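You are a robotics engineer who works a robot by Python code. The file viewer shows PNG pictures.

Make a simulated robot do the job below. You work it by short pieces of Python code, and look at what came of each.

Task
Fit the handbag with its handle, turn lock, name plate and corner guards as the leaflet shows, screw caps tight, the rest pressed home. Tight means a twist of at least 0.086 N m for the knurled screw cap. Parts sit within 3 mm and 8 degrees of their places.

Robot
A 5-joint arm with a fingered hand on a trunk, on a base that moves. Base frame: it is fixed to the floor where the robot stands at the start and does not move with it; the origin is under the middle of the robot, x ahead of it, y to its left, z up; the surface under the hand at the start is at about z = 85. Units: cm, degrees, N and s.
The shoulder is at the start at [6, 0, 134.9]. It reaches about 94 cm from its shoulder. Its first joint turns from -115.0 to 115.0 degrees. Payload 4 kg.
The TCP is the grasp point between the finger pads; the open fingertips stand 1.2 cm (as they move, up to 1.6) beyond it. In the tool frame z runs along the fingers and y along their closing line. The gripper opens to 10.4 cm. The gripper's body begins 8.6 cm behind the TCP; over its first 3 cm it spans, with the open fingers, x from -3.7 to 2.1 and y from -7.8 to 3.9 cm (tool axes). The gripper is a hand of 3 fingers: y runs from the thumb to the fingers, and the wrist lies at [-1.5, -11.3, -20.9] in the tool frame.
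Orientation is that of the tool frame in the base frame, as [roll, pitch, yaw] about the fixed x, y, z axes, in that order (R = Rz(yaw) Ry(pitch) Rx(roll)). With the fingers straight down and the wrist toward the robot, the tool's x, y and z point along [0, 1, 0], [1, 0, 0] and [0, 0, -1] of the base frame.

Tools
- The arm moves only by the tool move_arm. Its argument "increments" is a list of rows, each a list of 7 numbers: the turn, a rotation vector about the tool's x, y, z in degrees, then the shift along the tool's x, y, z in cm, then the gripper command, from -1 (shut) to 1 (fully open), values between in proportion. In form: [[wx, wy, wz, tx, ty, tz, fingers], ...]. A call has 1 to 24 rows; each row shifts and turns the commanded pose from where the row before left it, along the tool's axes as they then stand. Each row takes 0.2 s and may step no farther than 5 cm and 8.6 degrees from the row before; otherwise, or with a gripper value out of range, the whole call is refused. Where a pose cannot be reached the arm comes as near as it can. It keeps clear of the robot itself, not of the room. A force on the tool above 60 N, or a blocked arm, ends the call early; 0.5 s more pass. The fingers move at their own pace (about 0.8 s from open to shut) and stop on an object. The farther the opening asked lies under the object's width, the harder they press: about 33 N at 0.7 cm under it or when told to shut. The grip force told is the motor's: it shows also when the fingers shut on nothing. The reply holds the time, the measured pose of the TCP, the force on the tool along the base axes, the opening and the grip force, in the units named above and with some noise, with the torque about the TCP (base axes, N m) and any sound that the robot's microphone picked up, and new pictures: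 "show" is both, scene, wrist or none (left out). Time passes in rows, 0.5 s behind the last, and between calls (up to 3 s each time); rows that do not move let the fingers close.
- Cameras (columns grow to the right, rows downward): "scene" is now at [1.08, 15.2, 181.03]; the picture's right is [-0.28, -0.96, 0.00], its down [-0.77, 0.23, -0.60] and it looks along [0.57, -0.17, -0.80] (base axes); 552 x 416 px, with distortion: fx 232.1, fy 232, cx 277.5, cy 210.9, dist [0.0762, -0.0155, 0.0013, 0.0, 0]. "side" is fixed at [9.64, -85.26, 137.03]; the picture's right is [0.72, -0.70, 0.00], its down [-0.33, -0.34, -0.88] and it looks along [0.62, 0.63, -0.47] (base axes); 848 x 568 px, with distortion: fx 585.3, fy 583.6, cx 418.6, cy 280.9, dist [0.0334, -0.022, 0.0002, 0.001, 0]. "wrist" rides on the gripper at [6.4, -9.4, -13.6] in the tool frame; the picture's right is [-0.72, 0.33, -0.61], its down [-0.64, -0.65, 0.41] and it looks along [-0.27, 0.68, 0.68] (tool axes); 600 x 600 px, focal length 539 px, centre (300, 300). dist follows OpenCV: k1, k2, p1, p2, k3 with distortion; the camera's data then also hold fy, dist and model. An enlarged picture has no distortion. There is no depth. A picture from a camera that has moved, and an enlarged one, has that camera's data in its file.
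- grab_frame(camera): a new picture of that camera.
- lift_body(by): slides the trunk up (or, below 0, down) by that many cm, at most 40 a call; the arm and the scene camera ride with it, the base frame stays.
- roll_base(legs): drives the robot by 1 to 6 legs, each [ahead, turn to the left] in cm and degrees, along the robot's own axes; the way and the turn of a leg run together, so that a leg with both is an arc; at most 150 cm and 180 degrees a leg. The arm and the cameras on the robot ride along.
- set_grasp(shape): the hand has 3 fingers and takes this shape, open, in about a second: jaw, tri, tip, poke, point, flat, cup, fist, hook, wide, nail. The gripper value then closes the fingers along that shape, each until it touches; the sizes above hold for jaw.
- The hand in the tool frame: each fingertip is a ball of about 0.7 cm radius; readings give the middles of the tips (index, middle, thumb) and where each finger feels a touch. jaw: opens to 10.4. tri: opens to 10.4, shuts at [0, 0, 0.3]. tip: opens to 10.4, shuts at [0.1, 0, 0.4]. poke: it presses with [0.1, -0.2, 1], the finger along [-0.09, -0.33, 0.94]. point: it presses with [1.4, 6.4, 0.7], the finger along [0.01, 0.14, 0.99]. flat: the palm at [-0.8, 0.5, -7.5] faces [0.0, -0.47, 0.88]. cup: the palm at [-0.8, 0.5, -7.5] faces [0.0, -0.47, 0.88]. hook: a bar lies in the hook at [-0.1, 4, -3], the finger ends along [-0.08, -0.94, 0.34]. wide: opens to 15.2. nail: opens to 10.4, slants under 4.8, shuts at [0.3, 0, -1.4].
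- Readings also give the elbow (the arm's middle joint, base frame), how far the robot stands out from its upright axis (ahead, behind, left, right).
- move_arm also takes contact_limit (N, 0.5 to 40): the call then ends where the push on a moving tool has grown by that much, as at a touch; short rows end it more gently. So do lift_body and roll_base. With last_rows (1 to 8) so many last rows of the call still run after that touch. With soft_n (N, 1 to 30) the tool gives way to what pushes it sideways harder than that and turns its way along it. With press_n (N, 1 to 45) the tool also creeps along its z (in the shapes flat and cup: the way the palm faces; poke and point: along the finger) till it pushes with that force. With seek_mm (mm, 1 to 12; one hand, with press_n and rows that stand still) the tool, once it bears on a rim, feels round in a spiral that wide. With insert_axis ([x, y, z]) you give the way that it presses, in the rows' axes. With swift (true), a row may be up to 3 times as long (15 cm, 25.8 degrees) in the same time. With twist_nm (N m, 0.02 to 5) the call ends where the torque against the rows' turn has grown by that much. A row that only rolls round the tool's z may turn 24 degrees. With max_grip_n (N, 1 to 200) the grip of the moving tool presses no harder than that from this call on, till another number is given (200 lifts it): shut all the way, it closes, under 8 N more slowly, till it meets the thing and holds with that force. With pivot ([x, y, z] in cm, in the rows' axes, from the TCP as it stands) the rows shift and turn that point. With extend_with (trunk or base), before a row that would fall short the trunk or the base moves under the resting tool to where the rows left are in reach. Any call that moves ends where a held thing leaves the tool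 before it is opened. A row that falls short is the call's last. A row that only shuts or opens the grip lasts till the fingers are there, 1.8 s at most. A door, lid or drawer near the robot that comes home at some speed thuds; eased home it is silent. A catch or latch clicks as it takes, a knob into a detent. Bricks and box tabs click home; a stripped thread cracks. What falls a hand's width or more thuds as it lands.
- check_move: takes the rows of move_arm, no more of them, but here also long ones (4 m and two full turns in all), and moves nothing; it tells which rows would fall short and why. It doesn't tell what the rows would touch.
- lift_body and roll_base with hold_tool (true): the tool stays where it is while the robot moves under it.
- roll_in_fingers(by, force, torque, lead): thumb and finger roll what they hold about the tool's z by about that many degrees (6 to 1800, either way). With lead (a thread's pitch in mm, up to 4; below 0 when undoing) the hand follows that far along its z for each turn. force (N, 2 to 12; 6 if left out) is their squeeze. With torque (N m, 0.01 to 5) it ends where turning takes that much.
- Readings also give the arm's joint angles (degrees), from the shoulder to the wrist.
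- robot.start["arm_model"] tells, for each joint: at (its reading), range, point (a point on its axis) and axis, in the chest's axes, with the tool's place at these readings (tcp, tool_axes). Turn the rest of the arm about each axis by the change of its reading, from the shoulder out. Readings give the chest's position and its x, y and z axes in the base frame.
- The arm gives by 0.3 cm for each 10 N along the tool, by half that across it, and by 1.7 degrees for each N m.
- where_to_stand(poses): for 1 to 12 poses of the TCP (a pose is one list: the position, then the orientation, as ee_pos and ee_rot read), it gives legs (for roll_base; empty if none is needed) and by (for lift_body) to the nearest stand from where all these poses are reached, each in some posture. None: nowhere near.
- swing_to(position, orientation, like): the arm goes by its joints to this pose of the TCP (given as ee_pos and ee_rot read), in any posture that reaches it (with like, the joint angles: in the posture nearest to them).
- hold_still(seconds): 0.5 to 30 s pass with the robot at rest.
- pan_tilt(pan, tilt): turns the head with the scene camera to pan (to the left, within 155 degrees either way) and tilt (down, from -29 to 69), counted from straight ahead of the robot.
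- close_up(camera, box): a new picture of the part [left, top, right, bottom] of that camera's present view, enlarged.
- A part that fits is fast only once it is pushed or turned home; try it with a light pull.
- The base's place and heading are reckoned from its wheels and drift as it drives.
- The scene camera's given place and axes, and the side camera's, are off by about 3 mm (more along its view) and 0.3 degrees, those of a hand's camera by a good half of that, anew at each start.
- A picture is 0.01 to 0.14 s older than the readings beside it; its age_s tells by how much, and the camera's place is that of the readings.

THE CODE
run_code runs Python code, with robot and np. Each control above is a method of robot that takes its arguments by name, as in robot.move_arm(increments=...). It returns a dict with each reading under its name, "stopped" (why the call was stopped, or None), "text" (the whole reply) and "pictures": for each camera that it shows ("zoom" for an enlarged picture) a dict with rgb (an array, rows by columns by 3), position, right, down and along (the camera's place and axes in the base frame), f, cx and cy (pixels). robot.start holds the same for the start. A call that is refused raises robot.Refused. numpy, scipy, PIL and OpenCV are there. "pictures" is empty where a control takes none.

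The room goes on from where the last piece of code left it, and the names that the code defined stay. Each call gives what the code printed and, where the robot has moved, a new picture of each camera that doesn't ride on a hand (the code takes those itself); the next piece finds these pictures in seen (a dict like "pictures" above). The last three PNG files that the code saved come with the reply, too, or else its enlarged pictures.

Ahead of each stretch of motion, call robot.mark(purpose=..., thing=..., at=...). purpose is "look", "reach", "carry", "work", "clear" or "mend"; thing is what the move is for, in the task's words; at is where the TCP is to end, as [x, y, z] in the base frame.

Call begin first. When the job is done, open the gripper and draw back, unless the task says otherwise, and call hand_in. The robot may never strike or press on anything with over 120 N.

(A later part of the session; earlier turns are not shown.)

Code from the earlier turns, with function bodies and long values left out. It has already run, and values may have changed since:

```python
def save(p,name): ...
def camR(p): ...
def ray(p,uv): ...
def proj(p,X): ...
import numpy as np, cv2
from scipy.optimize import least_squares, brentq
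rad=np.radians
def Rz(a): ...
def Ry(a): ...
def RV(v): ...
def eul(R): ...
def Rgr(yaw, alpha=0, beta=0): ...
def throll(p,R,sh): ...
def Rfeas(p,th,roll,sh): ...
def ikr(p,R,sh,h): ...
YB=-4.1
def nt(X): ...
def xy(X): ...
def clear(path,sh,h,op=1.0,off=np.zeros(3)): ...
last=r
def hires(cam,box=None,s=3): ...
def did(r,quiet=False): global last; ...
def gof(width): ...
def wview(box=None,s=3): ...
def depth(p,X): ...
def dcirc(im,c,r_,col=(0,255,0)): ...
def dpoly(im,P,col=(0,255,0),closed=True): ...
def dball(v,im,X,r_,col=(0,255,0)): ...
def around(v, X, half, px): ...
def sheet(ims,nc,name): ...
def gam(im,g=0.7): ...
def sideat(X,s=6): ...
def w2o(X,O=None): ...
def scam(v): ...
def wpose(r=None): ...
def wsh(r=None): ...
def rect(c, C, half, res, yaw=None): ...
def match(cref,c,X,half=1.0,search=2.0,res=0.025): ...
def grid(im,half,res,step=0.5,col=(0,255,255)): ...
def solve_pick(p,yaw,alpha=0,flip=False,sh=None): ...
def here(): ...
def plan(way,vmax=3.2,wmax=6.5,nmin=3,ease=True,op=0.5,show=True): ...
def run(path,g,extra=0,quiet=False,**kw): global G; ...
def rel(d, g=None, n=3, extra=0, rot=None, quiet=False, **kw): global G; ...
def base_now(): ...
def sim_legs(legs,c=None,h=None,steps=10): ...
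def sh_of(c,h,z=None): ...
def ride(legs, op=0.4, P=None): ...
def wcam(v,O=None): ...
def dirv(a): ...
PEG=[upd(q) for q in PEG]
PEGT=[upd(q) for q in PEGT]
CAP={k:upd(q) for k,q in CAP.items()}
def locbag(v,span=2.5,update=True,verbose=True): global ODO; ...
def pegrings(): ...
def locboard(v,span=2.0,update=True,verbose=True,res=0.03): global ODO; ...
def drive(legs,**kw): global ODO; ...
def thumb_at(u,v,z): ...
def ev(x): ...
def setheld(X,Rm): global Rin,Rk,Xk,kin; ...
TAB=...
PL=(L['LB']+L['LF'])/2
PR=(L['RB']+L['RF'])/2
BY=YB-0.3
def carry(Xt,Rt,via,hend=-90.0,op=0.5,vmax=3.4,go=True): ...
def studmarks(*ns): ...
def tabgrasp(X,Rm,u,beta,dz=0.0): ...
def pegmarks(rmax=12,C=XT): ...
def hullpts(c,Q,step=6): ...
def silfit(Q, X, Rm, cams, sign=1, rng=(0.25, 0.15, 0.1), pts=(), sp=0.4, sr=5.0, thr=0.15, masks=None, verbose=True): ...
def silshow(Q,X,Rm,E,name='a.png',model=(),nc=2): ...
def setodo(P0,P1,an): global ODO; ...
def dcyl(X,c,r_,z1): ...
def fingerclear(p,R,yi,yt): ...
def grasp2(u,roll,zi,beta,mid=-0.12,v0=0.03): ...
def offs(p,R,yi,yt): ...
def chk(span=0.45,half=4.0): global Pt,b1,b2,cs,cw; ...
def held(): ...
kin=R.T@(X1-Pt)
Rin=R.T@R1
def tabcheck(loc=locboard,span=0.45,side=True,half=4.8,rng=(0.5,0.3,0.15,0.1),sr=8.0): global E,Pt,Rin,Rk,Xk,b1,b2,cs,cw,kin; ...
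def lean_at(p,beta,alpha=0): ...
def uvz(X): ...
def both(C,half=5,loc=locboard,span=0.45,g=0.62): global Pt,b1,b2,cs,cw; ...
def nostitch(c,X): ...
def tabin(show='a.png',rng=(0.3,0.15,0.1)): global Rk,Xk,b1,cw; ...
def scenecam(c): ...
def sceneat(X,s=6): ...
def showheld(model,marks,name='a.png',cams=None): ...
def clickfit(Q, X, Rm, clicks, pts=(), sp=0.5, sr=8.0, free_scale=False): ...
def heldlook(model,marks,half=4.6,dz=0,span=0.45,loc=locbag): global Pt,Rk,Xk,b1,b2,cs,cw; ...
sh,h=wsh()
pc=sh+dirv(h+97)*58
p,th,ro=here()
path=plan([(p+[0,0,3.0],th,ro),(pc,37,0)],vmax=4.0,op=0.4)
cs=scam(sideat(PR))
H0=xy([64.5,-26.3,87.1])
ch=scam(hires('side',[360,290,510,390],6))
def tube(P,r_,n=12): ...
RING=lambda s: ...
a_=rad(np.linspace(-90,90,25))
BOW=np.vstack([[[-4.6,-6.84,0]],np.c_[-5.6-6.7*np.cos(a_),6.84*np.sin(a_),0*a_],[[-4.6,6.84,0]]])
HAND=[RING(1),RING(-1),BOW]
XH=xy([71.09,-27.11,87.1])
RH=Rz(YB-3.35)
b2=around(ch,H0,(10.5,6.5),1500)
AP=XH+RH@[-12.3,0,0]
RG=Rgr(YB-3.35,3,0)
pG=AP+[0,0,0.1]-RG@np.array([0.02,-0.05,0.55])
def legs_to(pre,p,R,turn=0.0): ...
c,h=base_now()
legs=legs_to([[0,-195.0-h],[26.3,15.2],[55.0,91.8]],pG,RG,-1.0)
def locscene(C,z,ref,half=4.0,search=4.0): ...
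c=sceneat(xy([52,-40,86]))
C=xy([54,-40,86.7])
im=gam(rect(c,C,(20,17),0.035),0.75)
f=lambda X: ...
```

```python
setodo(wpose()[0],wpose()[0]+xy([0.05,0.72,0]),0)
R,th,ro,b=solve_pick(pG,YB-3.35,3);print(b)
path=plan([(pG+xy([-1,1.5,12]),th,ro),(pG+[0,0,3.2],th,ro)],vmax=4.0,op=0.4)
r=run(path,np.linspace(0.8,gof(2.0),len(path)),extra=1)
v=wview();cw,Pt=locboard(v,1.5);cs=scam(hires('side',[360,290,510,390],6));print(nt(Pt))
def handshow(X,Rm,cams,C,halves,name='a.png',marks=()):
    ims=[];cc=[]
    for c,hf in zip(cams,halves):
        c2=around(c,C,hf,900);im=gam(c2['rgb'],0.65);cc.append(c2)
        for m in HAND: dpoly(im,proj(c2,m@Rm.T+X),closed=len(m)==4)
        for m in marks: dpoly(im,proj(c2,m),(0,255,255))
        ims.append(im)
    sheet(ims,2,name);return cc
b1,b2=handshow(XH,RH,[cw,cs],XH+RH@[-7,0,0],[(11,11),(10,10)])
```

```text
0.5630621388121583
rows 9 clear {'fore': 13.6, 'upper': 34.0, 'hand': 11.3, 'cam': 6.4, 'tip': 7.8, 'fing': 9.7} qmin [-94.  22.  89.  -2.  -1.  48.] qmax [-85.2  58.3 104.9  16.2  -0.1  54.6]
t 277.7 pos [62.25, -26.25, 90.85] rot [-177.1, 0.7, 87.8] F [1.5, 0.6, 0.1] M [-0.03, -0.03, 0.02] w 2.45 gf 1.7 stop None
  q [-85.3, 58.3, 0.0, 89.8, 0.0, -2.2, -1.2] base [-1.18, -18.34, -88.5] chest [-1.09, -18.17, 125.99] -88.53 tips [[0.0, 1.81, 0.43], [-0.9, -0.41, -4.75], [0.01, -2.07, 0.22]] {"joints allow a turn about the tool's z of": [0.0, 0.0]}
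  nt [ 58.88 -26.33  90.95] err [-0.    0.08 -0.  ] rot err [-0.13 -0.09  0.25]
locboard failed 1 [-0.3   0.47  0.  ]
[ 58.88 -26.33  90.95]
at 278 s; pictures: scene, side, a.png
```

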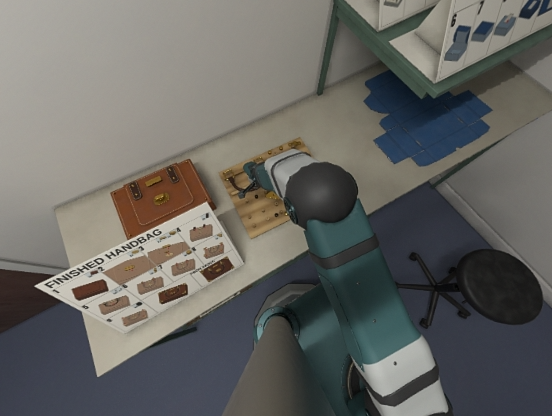

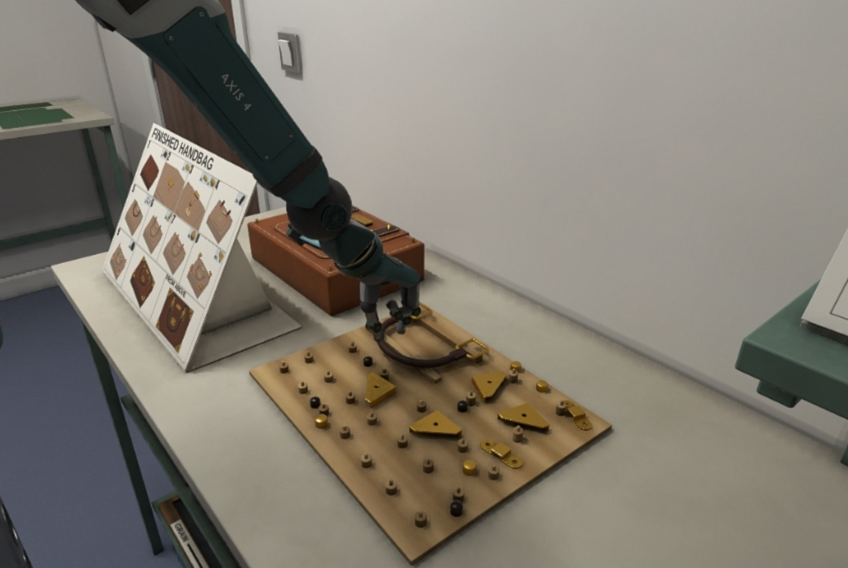

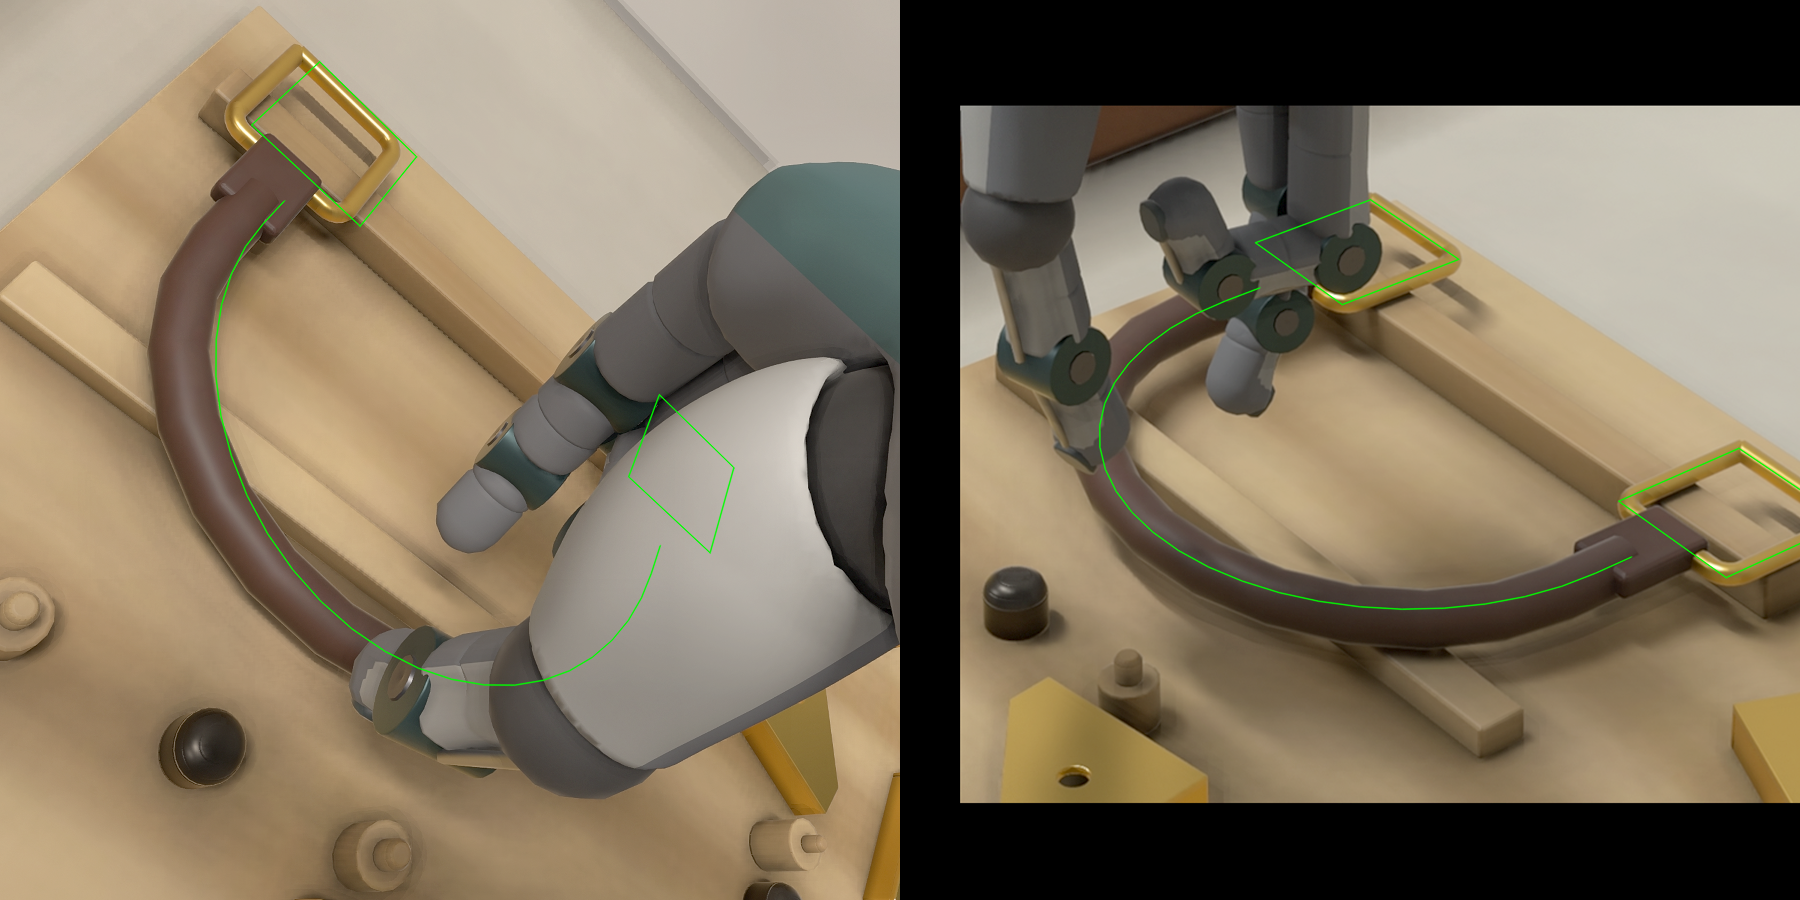

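```python
src='''
def loclick(c,known=(),pairs=(),update=True,syaw=0.6):
    # known: (world point, pixel in c); pairs: (pixel in c, other camera, its pixel)
    P0=wpose()[0]
    def cam(x):
        o=dict(c);M=RV(x[3:6]);o['position']=P0+M@(c['position']-P0)+x[:3];o['right'],o['down'],o['along']=camR(c)@M.T;return o
    def res(x):
        o=cam(x);out=[(proj(o,X)-uv)*depth(c,X)/c['f']/0.05 for X,uv in known]
        for u1,c2,u2 in pairs:
            a,d=ray(o,u1);b,e=ray(c2,u2);n=np.cross(d,e);out.append([(a-b)@n/np.linalg.norm(n)/0.05])
        return np.concatenate(out+[[x[2]/0.06],x[3:5]/0.08,[x[5]/syaw],x[:2]/5])
    s=least_squares(res,np.zeros(6),loss='soft_l1',diff_step=1e-4);x=s.x;print('loclick shift',nt(x[:3]),'rot',x[3:],'res',(s.fun[:-6]*0.05).round(2))
    if update: setodo(P0,P0+x[:3],x[5])
    M=RV(x[3:6])
    def fix(k):
        o=dict(k);o['position']=P0+M@(k['position']-P0)+x[:3];o['right'],o['down'],o['along']=camR(k)@M.T;return o
    return fix,P0+x[:3]
'''
open('kin14.py','a').write(src);exec(src)
print(np.round(PEG[13],2),np.round(PEGT,2),CAP['b1'])
ring=RING(1)@RH.T+XH
fix,Pt=loclick(b1,[(xy([55.93,-21.23,87.25]),(18,608)),(xy(np.r_[PEGT[2][:2],87.68]),(819,843)),(ring[0],(301,56)),(ring[1],(396,150))],[((210,746),b2,(115,583)),((394,855),b2,(228,655))])
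cw=fix(cw);b1,b2=handshow(XH,RH,[cw,cs],XH+RH@[-7,0,0],[(11,11),(10,10)]);print(nt(Pt))
C=AP+[0,0,0];im=gam(rect(cw,C+xy([1.5,2,0]),(6,4.5),0.01),0.7);save(grid(im,(6,4.5),0.01,0.5),'b.png');print(nt(C+xy([1.5,2,0])),nt(cw['position']))
```

```text
[ 55.64 -29.83  87.28] [[ 69.17 -41.88  87.7 ]
 [ 68.78 -50.44  87.7 ]
 [ 61.11 -41.56  87.7 ]
 [ 60.75 -50.07  87.7 ]] [ 55.62 -25.87  86.71]
loclick shift [ 0.23 -0.5   0.11] rot [-0.01 -0.   -0.17] res [ 0.04 -0.01  0.02  0.25 -0.1  -0.05  0.   -0.   -0.02 -0.  ]
[ 59.11 -26.83  91.06]
[ 60.31 -24.39  87.1 ] [ 50.53 -19.77 105.12]
at 278 s; pictures: a.png, b.png
```

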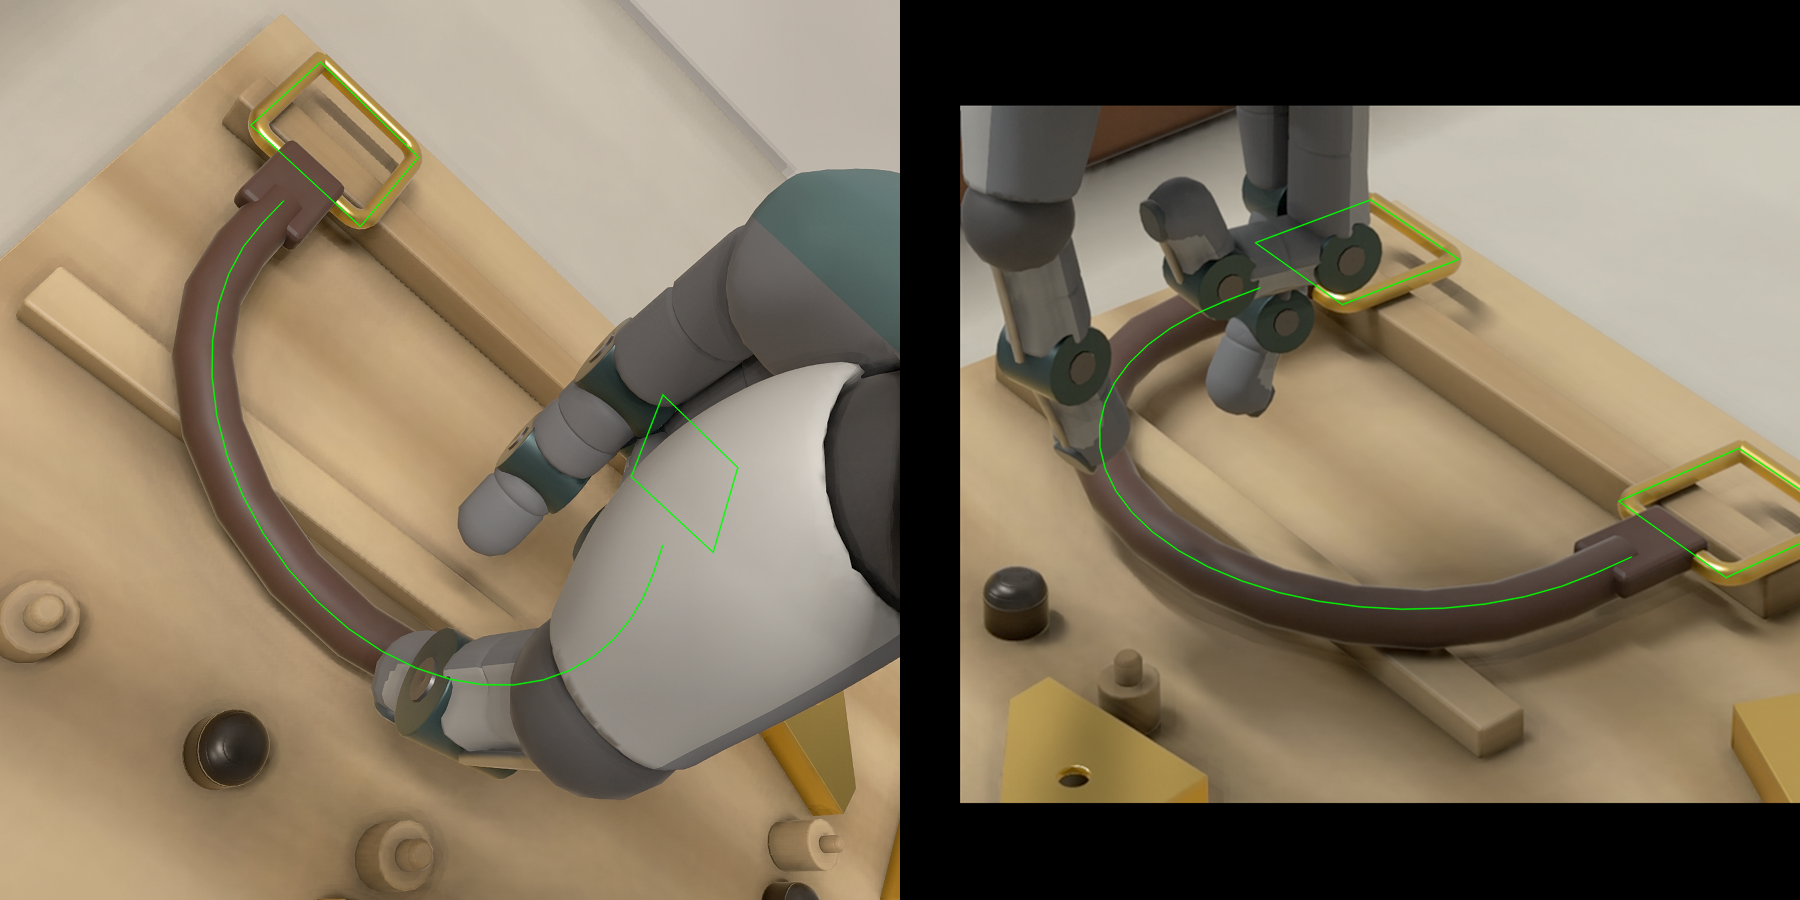

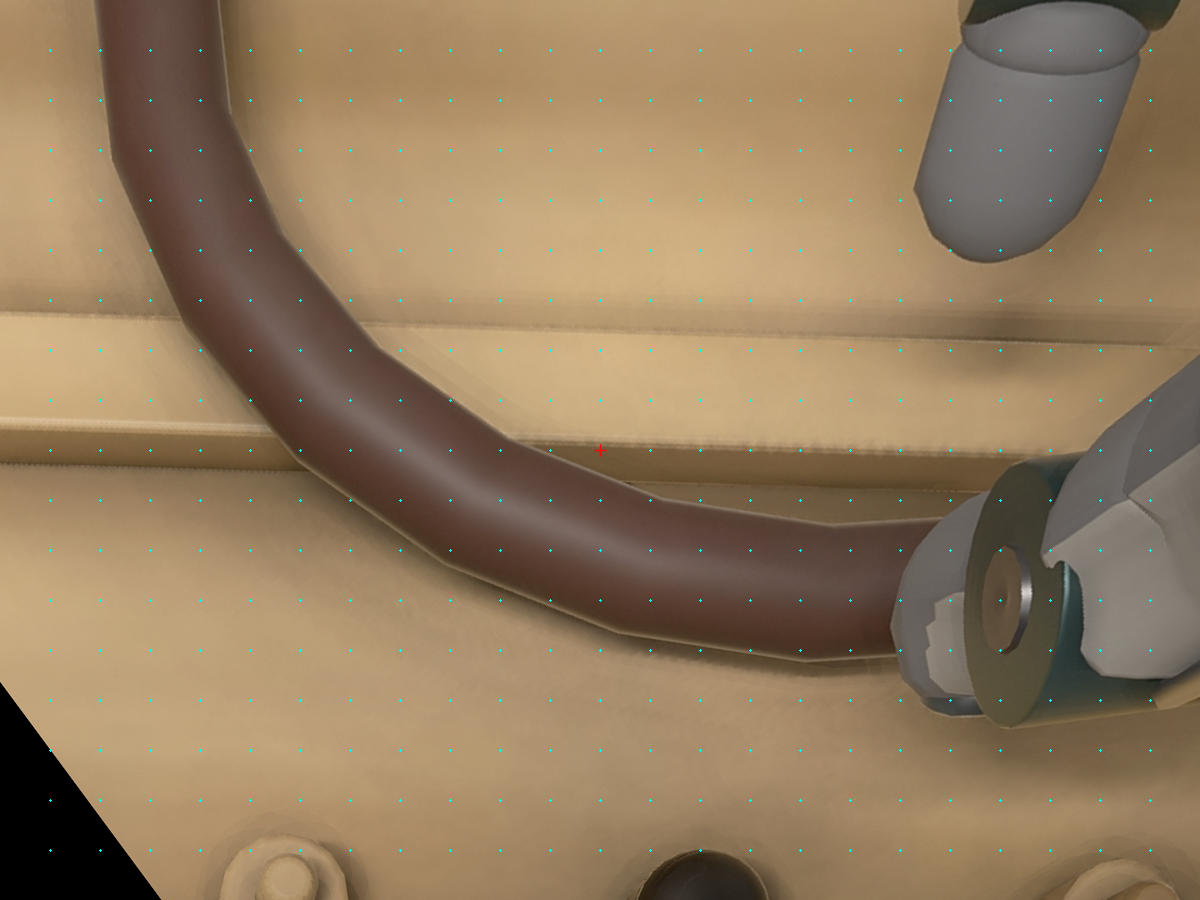

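```python
AP=xy([58.93,-26.55,87.02]);XH=XH+xy([0.07,-0.1,-0.08])
R,th,ro,b=solve_pick(AP,YB-3.35,3);pG=AP+xy([-0.2,0,0.1])-R@np.array([0.02,-0.08,0.55])
off=Pt-wpose()[0];off[2]*=0.5
r=run(plan([(pG-off+[0,0,1.9],th,ro),(pG-off,th,ro)],vmax=0.7,nmin=7,op=0.3),gof(1.9),contact_limit=2.0);held()
v=wview();cw=wcam(v);cs=scam(sideat(AP));p,R=wpose();ims=[]
for c in (cw,cs):
    cc=around(c,AP,(3.6,3.6),800);im=gam(cc['rgb'],0.6)
    for f_ in (last['fingertips'][0],last['fingertips'][2]): dball(cc,im,p+R@(np.array(f_)+[0,0,0.2]),0.68)
    dball(cc,im,AP,0.6,(0,255,255));ims.append(im)
sheet(ims,2,'a.png');print([nt(p+R@(np.array(f_)+[0,0,0.2])-AP) for f_ in (last['fingertips'][0],last['fingertips'][2])])
```

```text
rows 7 clear {'fore': 13.4, 'upper': 31.7, 'hand': 13.9, 'cam': 8.4, 'tip': 23.2, 'fing': 20.1} qmin [-86.  59.  88.  -4.  -1.  55.] qmax [-85.4  62.6  89.4  -2.   -0.8  55.2]
t 279.9 pos [61.85, -26.18, 87.79] rot [-177.0, 0.4, 87.5] F [-0.9, 0.8, 0.4] M [0.0, 0.0, 0.01] w 1.54 gf 0.0 stop stopped in row 7: the force on the tool changed by as much as was asked; the commanded pose now lies on the row's line, as far along as the tool got
  q [-85.4, 62.5, 0.0, 88.0, 0.0, -4.4, -0.7] base [-1.18, -18.34, -88.5] chest [-1.13, -18.16, 125.99] -88.53 tips [[0.02, 1.46, 0.44], [-0.9, -0.41, -4.75], [0.03, -1.71, 0.37]] {'touch': [[0.36, 1.8, 1.07], None, None], "joints allow a turn about the tool's z of": [0.0, 0.0], 'stopped in row 7': "the force on the tool changed by as much as was asked; the commanded pose now lies on the row's line, as far along as the tool got"}
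STOPPED stopped in row 7: the force on the tool changed by as much as was asked; the commanded pose now lies on the row's line, as far along as the tool got
  nt [ 58.76 -26.7   87.81] err [-0.07 -0.13  0.2 ] rot err [ 0.07  0.05 -0.19]
touch [[0.36, 1.8, 1.07], None, None] tips [[0.02, 1.46, 0.44], [-0.9, -0.41, -4.75], [0.03, -1.71, 0.37]] w 1.54
[array([ 1.26, -0.23,  0.07]), array([-1.9 , -0.02,  0.31])]
at 280 s; pictures: scene, side, a.png
```

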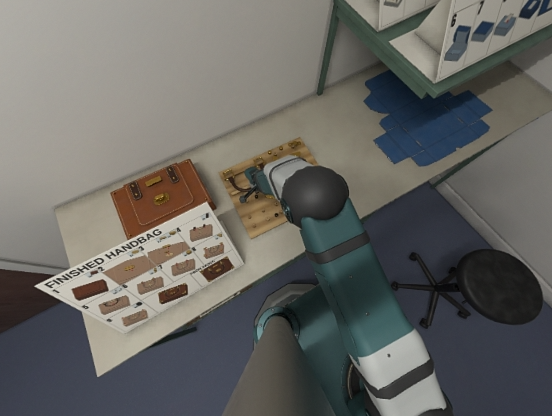

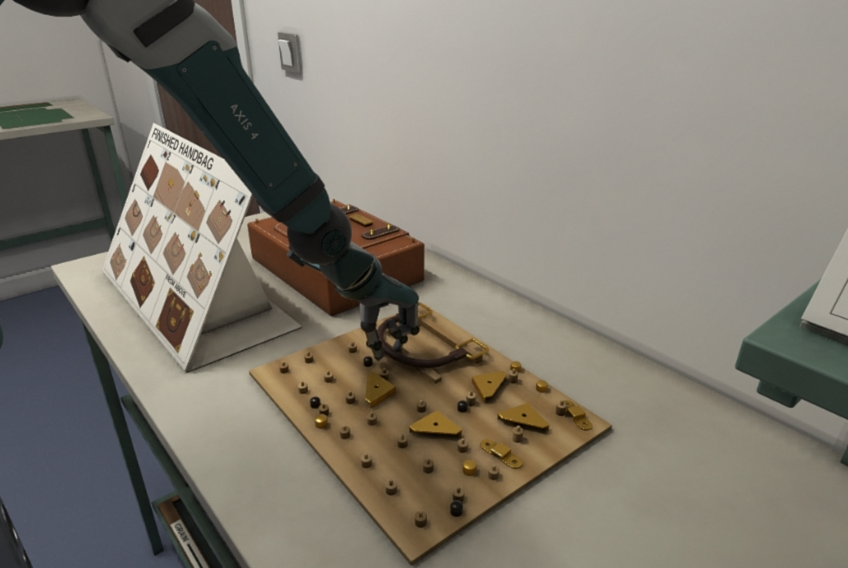

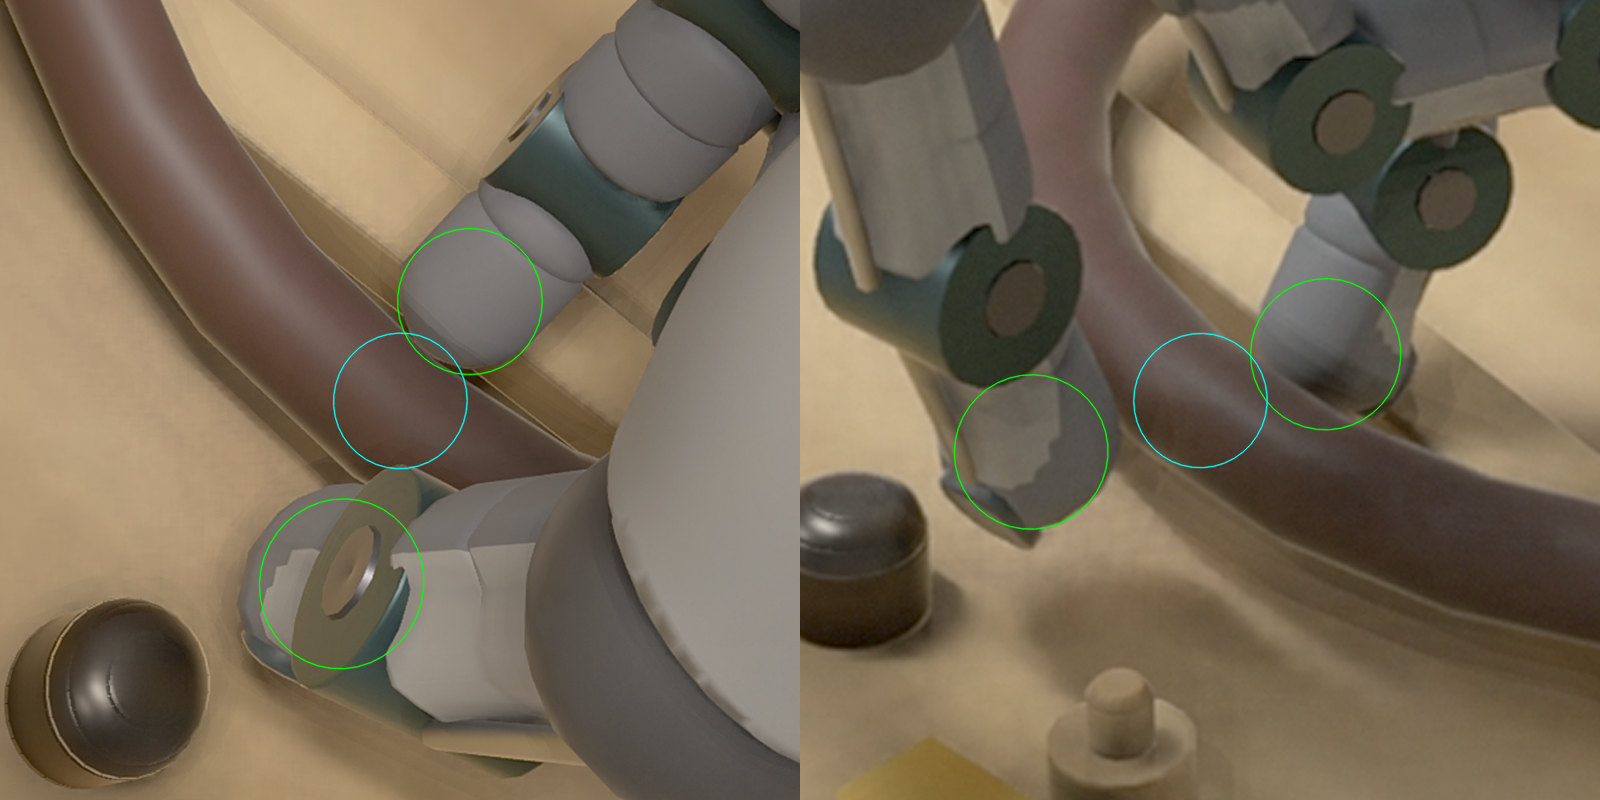

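```python
p,th,ro=here();sh,h=wsh()
pts=[p+xy([0,0.05,0]),p+xy([0,0.1,-0.06]),p+xy([0,0.1,-0.14])]
r=run([(q,Rfeas(q,th,ro,sh)) for q in pts],-1,extra=2,max_grip_n=22);held()
if 0.5<last['gripper_width']<1.6:
    robot.mark(purpose='carry',thing='handle',at=[float(x) for x in w2o((PL+PR)/2+xy([-12.3,0,0]))])
    p0,R0=wpose();r=rel([0,0,2.5],n=4,extra=1);held()
    p,R=wpose();v=wview();cw=wcam(v);cs=scam(hires('side',[360,280,510,390],6));Xk=XH+(p-p0)+xy([-0.2,0,0]);Rk=RH
    b1,b2=handshow(Xk,Rk,[cw,cs],Xk+RH@[-7,0,0],[(11,11),(10,10)])
```

```text
t 281.8 pos [62.01, -25.99, 87.68] rot [-177.0, 0.4, 87.5] F [0.0, -0.2, 2.7] M [-0.01, -0.01, 0.03] w 0.21 gf 21.6 stop None
  q [-85.5, 62.7, 0.0, 87.8, 0.0, -4.5, -0.7] base [-1.18, -18.34, -88.5] chest [-1.12, -18.16, 125.99] -88.53 tips [[0.04, 0.9, 0.48], [-0.9, -0.3, -5.69], [-0.05, -1.18, 0.27]] {'mean force': [-0.72, 0.23, 2.49], 'touch': [[0.13, 0.44, 0.46], None, [0.02, -0.74, 0.41]], "joints allow a turn about the tool's z of": [0.0, 0.0]}
  nt [ 58.89 -26.56  87.7 ] err [0.13 0.05 0.04] rot err [ 0.01 -0.06 -0.03]
touch [[0.13, 0.44, 0.46], None, [0.02, -0.74, 0.41]] tips [[0.04, 0.9, 0.48], [-0.9, -0.3, -5.69], [-0.05, -1.18, 0.27]] w 0.21
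at 282 s; pictures: scene, side
```

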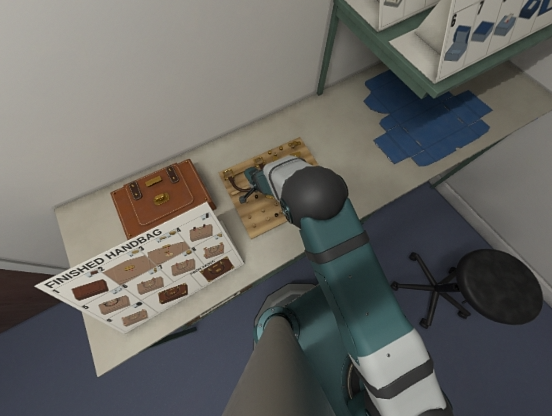

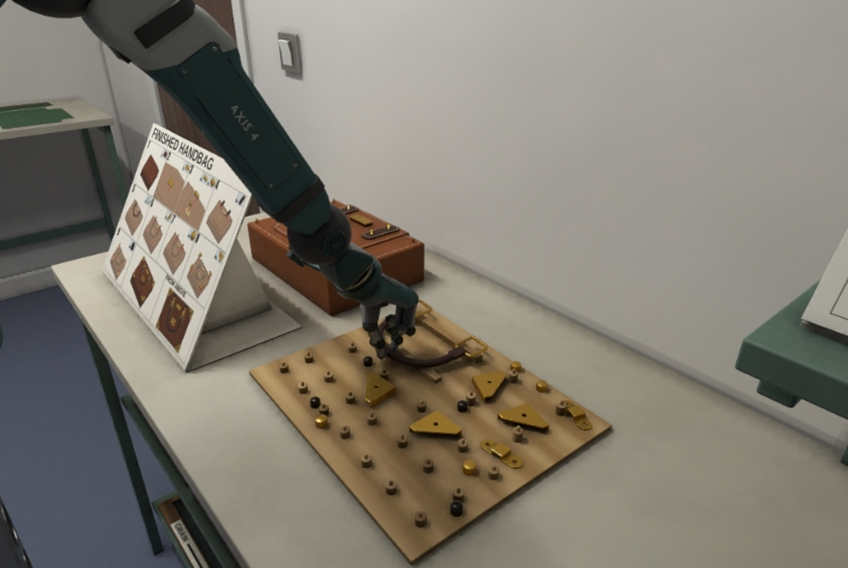

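```python
robot.mark(purpose='carry',thing='handle',at=[float(x) for x in w2o((PL+PR)/2+xy([-12.3,0,0]))])
p0,R0=wpose();r=rel([0,0,2.5],n=4,extra=1);held()
p,R=wpose();v=wview();cw=wcam(v);cs=scam(hires('side',[360,280,510,390],6));Xk=XH+(p-p0)+xy([-0.2,0,0]);Rk=RH
b1,b2=handshow(Xk,Rk,[cw,cs],Xk+RH@[-7,0,0],[(11,11),(11,11)])
```

```text
t 282.9 pos [61.91, -26.13, 90.1] rot [-176.9, 0.4, 87.6] F [-0.2, -0.1, 0.0] M [0.02, 0.02, 0.02] w 0.19 gf 22.4 stop None
  q [-85.5, 59.3, 0.0, 89.6, 0.0, -2.8, -0.7] base [-1.18, -18.34, -88.5] chest [-1.09, -18.17, 125.99] -88.53 tips [[0.04, 0.9, 0.48], [-0.91, -0.23, -5.78], [-0.03, -1.11, 0.3]] {'touch': [[0.09, 0.68, 0.45], None, [0.04, -0.64, 0.38]], "joints allow a turn about the tool's z of": [0.0, 0.0]}
  nt [ 58.85 -26.64  90.13] stop None
touch [[0.09, 0.68, 0.45], None, [0.04, -0.64, 0.38]] tips [[0.04, 0.9, 0.48], [-0.91, -0.23, -5.78], [-0.03, -1.11, 0.3]] w 0.19
at 283 s; pictures: scene, side, a.png
```

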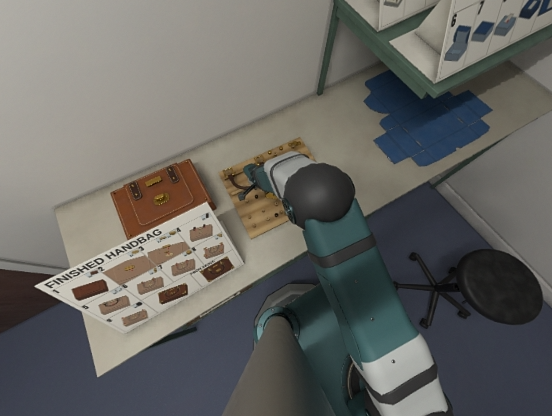

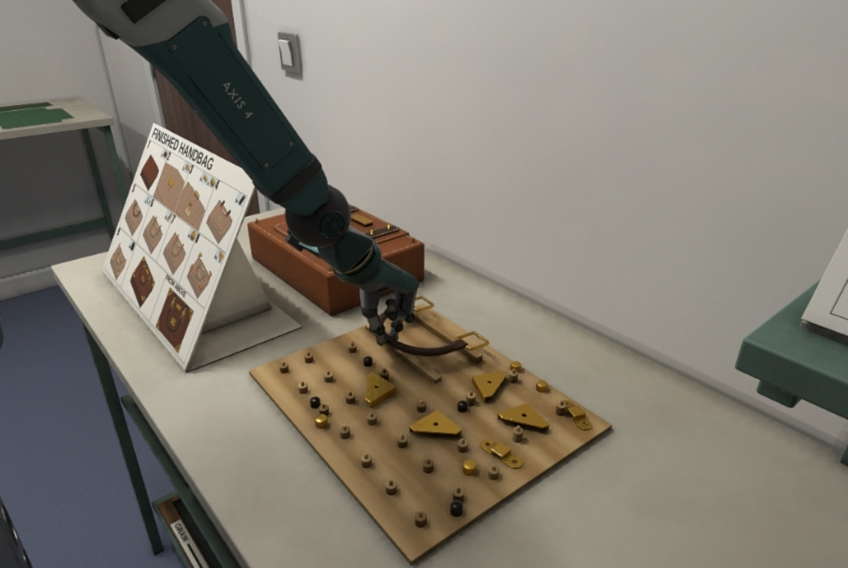

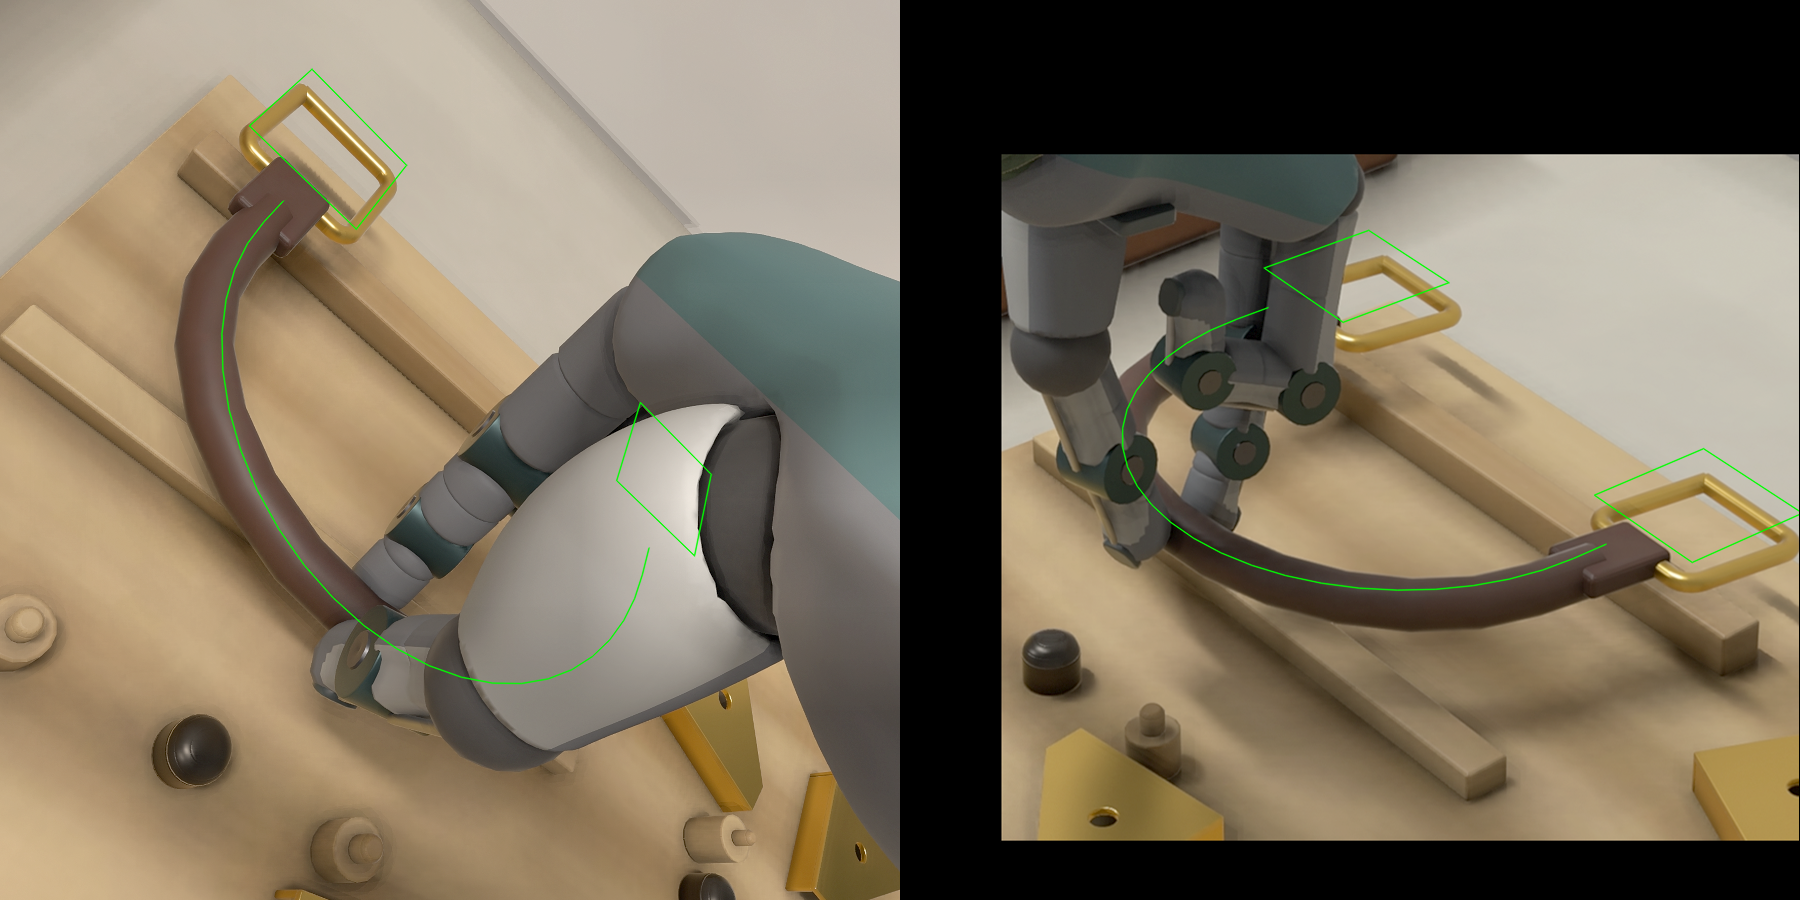

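```python
def ptfit(X,Rm,pts,sp=0.5,sr=6.0,tie=None):
    def res(x):
        M=RV(x[3:])@Rm;out=[(proj(c,M@np.array(q,float)+X+x[:3])-uv)*depth(c,X)/c['f']/0.05 for c,q,uv in pts]
        if tie is not None: out.append((M@np.array(tie[0],float)+X+x[:3]-tie[1])/tie[2])
        return np.concatenate(out+[x[:3]/sp,x[3:]/sr])
    s=least_squares(res,np.zeros(6),loss='soft_l1',f_scale=2,diff_step=1e-4);X=X+s.x[:3];Rm=RV(s.x[3:])@Rm
    print('ptfit res',(s.fun[:2*len(pts)]*0.05).round(2),'-> at',nt(X),'euler',eul(Rm)-[0,0,YB]);return X,Rm
rl,rr=RING(1),RING(-1);Pt=p
Xk,Rk=ptfit(Xk,Rk,[(b1,rl[0],(305,94)),(b1,rl[1],(394,186)),(b2,rl[0],(483,262)),(b2,rl[1],(560,314)),(b2,rr[0],(805,482)),(b2,rr[2],(785,586)),(b2,rr[3],(693,520))],tie=([-12.25,0,0],p+R@np.array([0.03,-0.05,0.6]),0.12),sp=1.0)
setheld(Xk,Rk);b1,b2=handshow(Xk,Rk,[cw,cs],Xk+RH@[-7,0,0],[(11,11),(11,11)]);print(kin)
XHt=np.r_[(PL+PR)[:2]/2,93.98];RHt=Rz(BY)
Rt=RHt@Ry(eul(Rk)[1]);Xt=XHt+[0,0,3.6]
path,legs=carry(Xt,Rt,[[0,0,6.5]],hend=-90,op=0.2,go=False)
# clearance at the set-down
c1,h1=sim_legs(legs)[-1];sh1=sh_of(c1,h1)
for pit in (eul(Rk)[1],2,0):
    Rd=RHt@Ry(pit)@Rin.T;pd=XHt-Rd@kin;o=ikr(pd,Rd,sh1,h1+YB);print(round(pit,1),nt(pd),'wrist',nt(o['wrist']),clear([(pd,Rd)],sh1,h1+YB,0.2))
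```

```text
ptfit res [-0.01  0.    0.03  0.02 -0.01 -0.01 -0.01  0.01 -0.02  0.02  0.05  0.01 -0.   -0.04] -> at [ 70.95 -27.52  88.55] euler [-0.61  4.34 -5.23]
[-0.14 12.2   0.92]
place q [-91.76  54.15  79.8   12.17   0.39] pre-drive tcp [ 63.96 -19.46  99.16]
rows 6 clear {'fore': 11.5, 'upper': 34.8, 'hand': 10.6, 'cam': 4.3, 'tip': 19.3, 'fing': 15.4} qmin [-92.  50.  80.  -1.  -1.  53.] qmax [-85.4  56.7  92.8  12.2   0.4  58. ]
legs [[-24.7, -0.4]] end base [-4.07  7.08] -90.0 tcp [63.85  4.69 99.16] clear {'fore': 5.9, 'upper': 33.0, 'hand': 4.9, 'cam': 3.1, 'tip': 16.6, 'fing': 12.0}
4.3 [63.85  4.69 95.56] wrist [ 53.69   2.85 117.05] {'fore': np.float64(2.8), 'upper': 30.6, 'hand': 2.7, 'cam': 3.0, 'tip': 18.3, 'fing': 13.8}
2 [63.79  4.69 95.06] wrist [ 52.76   2.85 116.12] {'fore': np.float64(1.5), 'upper': 30.6, 'hand': 1.5, 'cam': 2.8, 'tip': 18.6, 'fing': 13.9}
0 [63.76  4.69 94.63] wrist [ 52.01   2.86 115.3 ] {'fore': np.float64(0.4), 'upper': 30.6, 'hand': 0.4, 'cam': 2.7, 'tip': 18.8, 'fing': 14.1}
at 283 s; pictures: a.png
```

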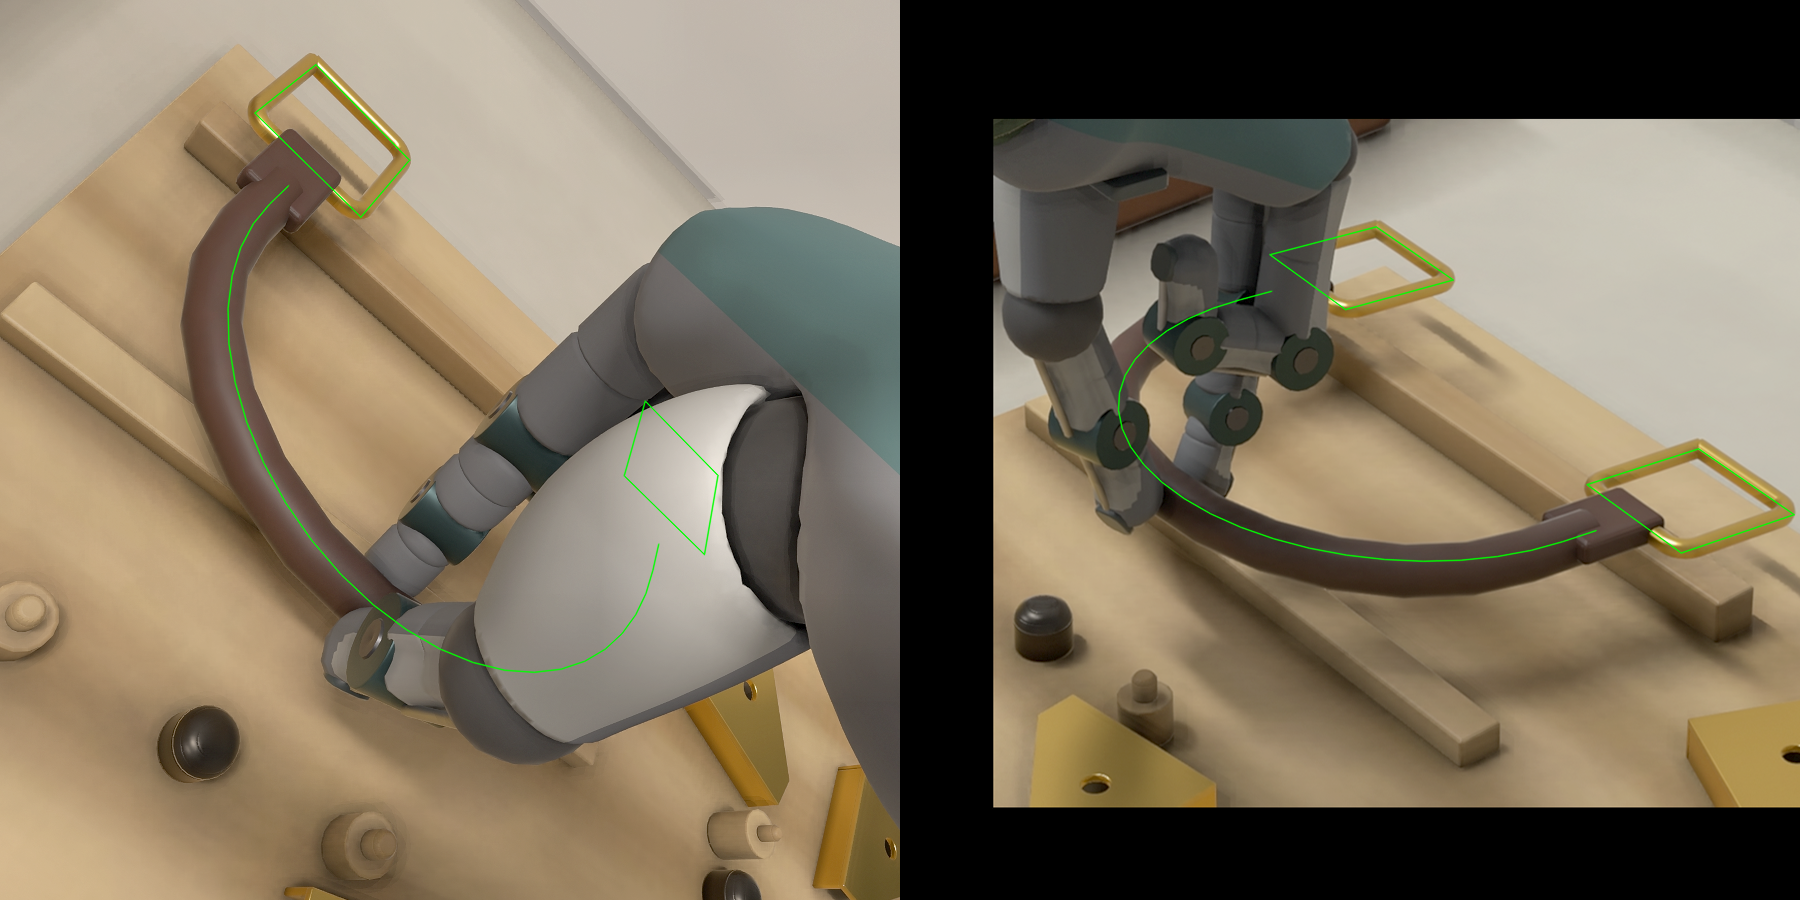

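```python
Xt=XHt+xy([0.5,0,4.2])
path,legs=carry(Xt,Rt,[[0,0,6.5]],hend=-90,op=0.2,go=True);held()
v=wview();cw,Pt=locbag(v,2.0);p,R=wpose();Xk=Pt+R@kin;Rk=R@Rin;cs=scam(hires('side',[290,160,420,260],6));print(nt(Pt),nt(Xk))
MK=studmarks('LB','LF','RB','RF')
b1,b2=handshow(Xk,Rk,[cw,cs],Xk+RH@[-6,0,-1.5],[(12,12),(11,11)],marks=MK)
print(clear([(Pt,R)],*wsh(),0.2))
save(gam(around(scam(hires('side',[180,90,340,230],5)),xy([52,0,113]),(16,12),1200)['rgb'],0.7),'b.png')
```

```text
place q [-91.76  54.2   78.47  13.44   0.39] pre-drive tcp [ 64.46 -19.44  99.76]
rows 6 clear {'fore': 11.9, 'upper': 34.8, 'hand': 11.0, 'cam': 4.9, 'tip': 19.4, 'fing': 15.5} qmin [-92.  50.  78.  -1.  -1.  53.] qmax [-85.4  56.6  92.7  13.4   0.4  58.5]
legs [[-24.7, -0.4]] end base [-4.07  7.06] -90.0 tcp [64.35  4.69 99.76] clear {'fore': 6.6, 'upper': 33.0, 'hand': 5.6, 'cam': 3.8, 'tip': 16.7, 'fing': 12.2}
  nt [ 64.56 -19.57  99.78] err [ 0.1  -0.12  0.02] rot err [-0.    0.02 -0.12]
t 286.8 pos [67.05, 4.85, 99.7] rot [-177.0, -0.2, 92.4] F [-0.3, 0.5, -0.7] M [-0.03, 0.02, -0.01] w 0.22 gf 21.7 stop None
  q [-91.7, 54.4, 0.0, 78.5, 0.0, 13.0, 0.4] base [-1.93, 5.89, -89.0] chest [-1.48, 5.96, 125.96] -88.9 tips [[0.04, 0.9, 0.48], [-0.91, -0.23, -5.78], [0.14, -1.07, 0.32]] {'touch': [[0.08, 0.55, 0.49], None, [0.09, -0.65, 0.41]]}
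  base [-3.93  7.13] -89.92259893647952 tcp [64.57  4.79 99.76]
touch [[0.08, 0.55, 0.49], None, [0.09, -0.65, 0.41]] tips [[0.04, 0.9, 0.48], [-0.91, -0.23, -5.78], [0.14, -1.07, 0.32]] w 0.22
locbag n 157 of 233 rms 0.014 shift [ 0.18 -0.87  0.02] rot [-0.02 -0.12 -0.89]
[64.75  3.92 99.78] [76.88  3.9  98.24]
{'fore': np.float64(6.8), 'upper': 32.8, 'hand': 5.9, 'cam': 4.3, 'tip': 17.0, 'fing': 12.5}
at 287 s; pictures: scene, side, a.png, b.png
```

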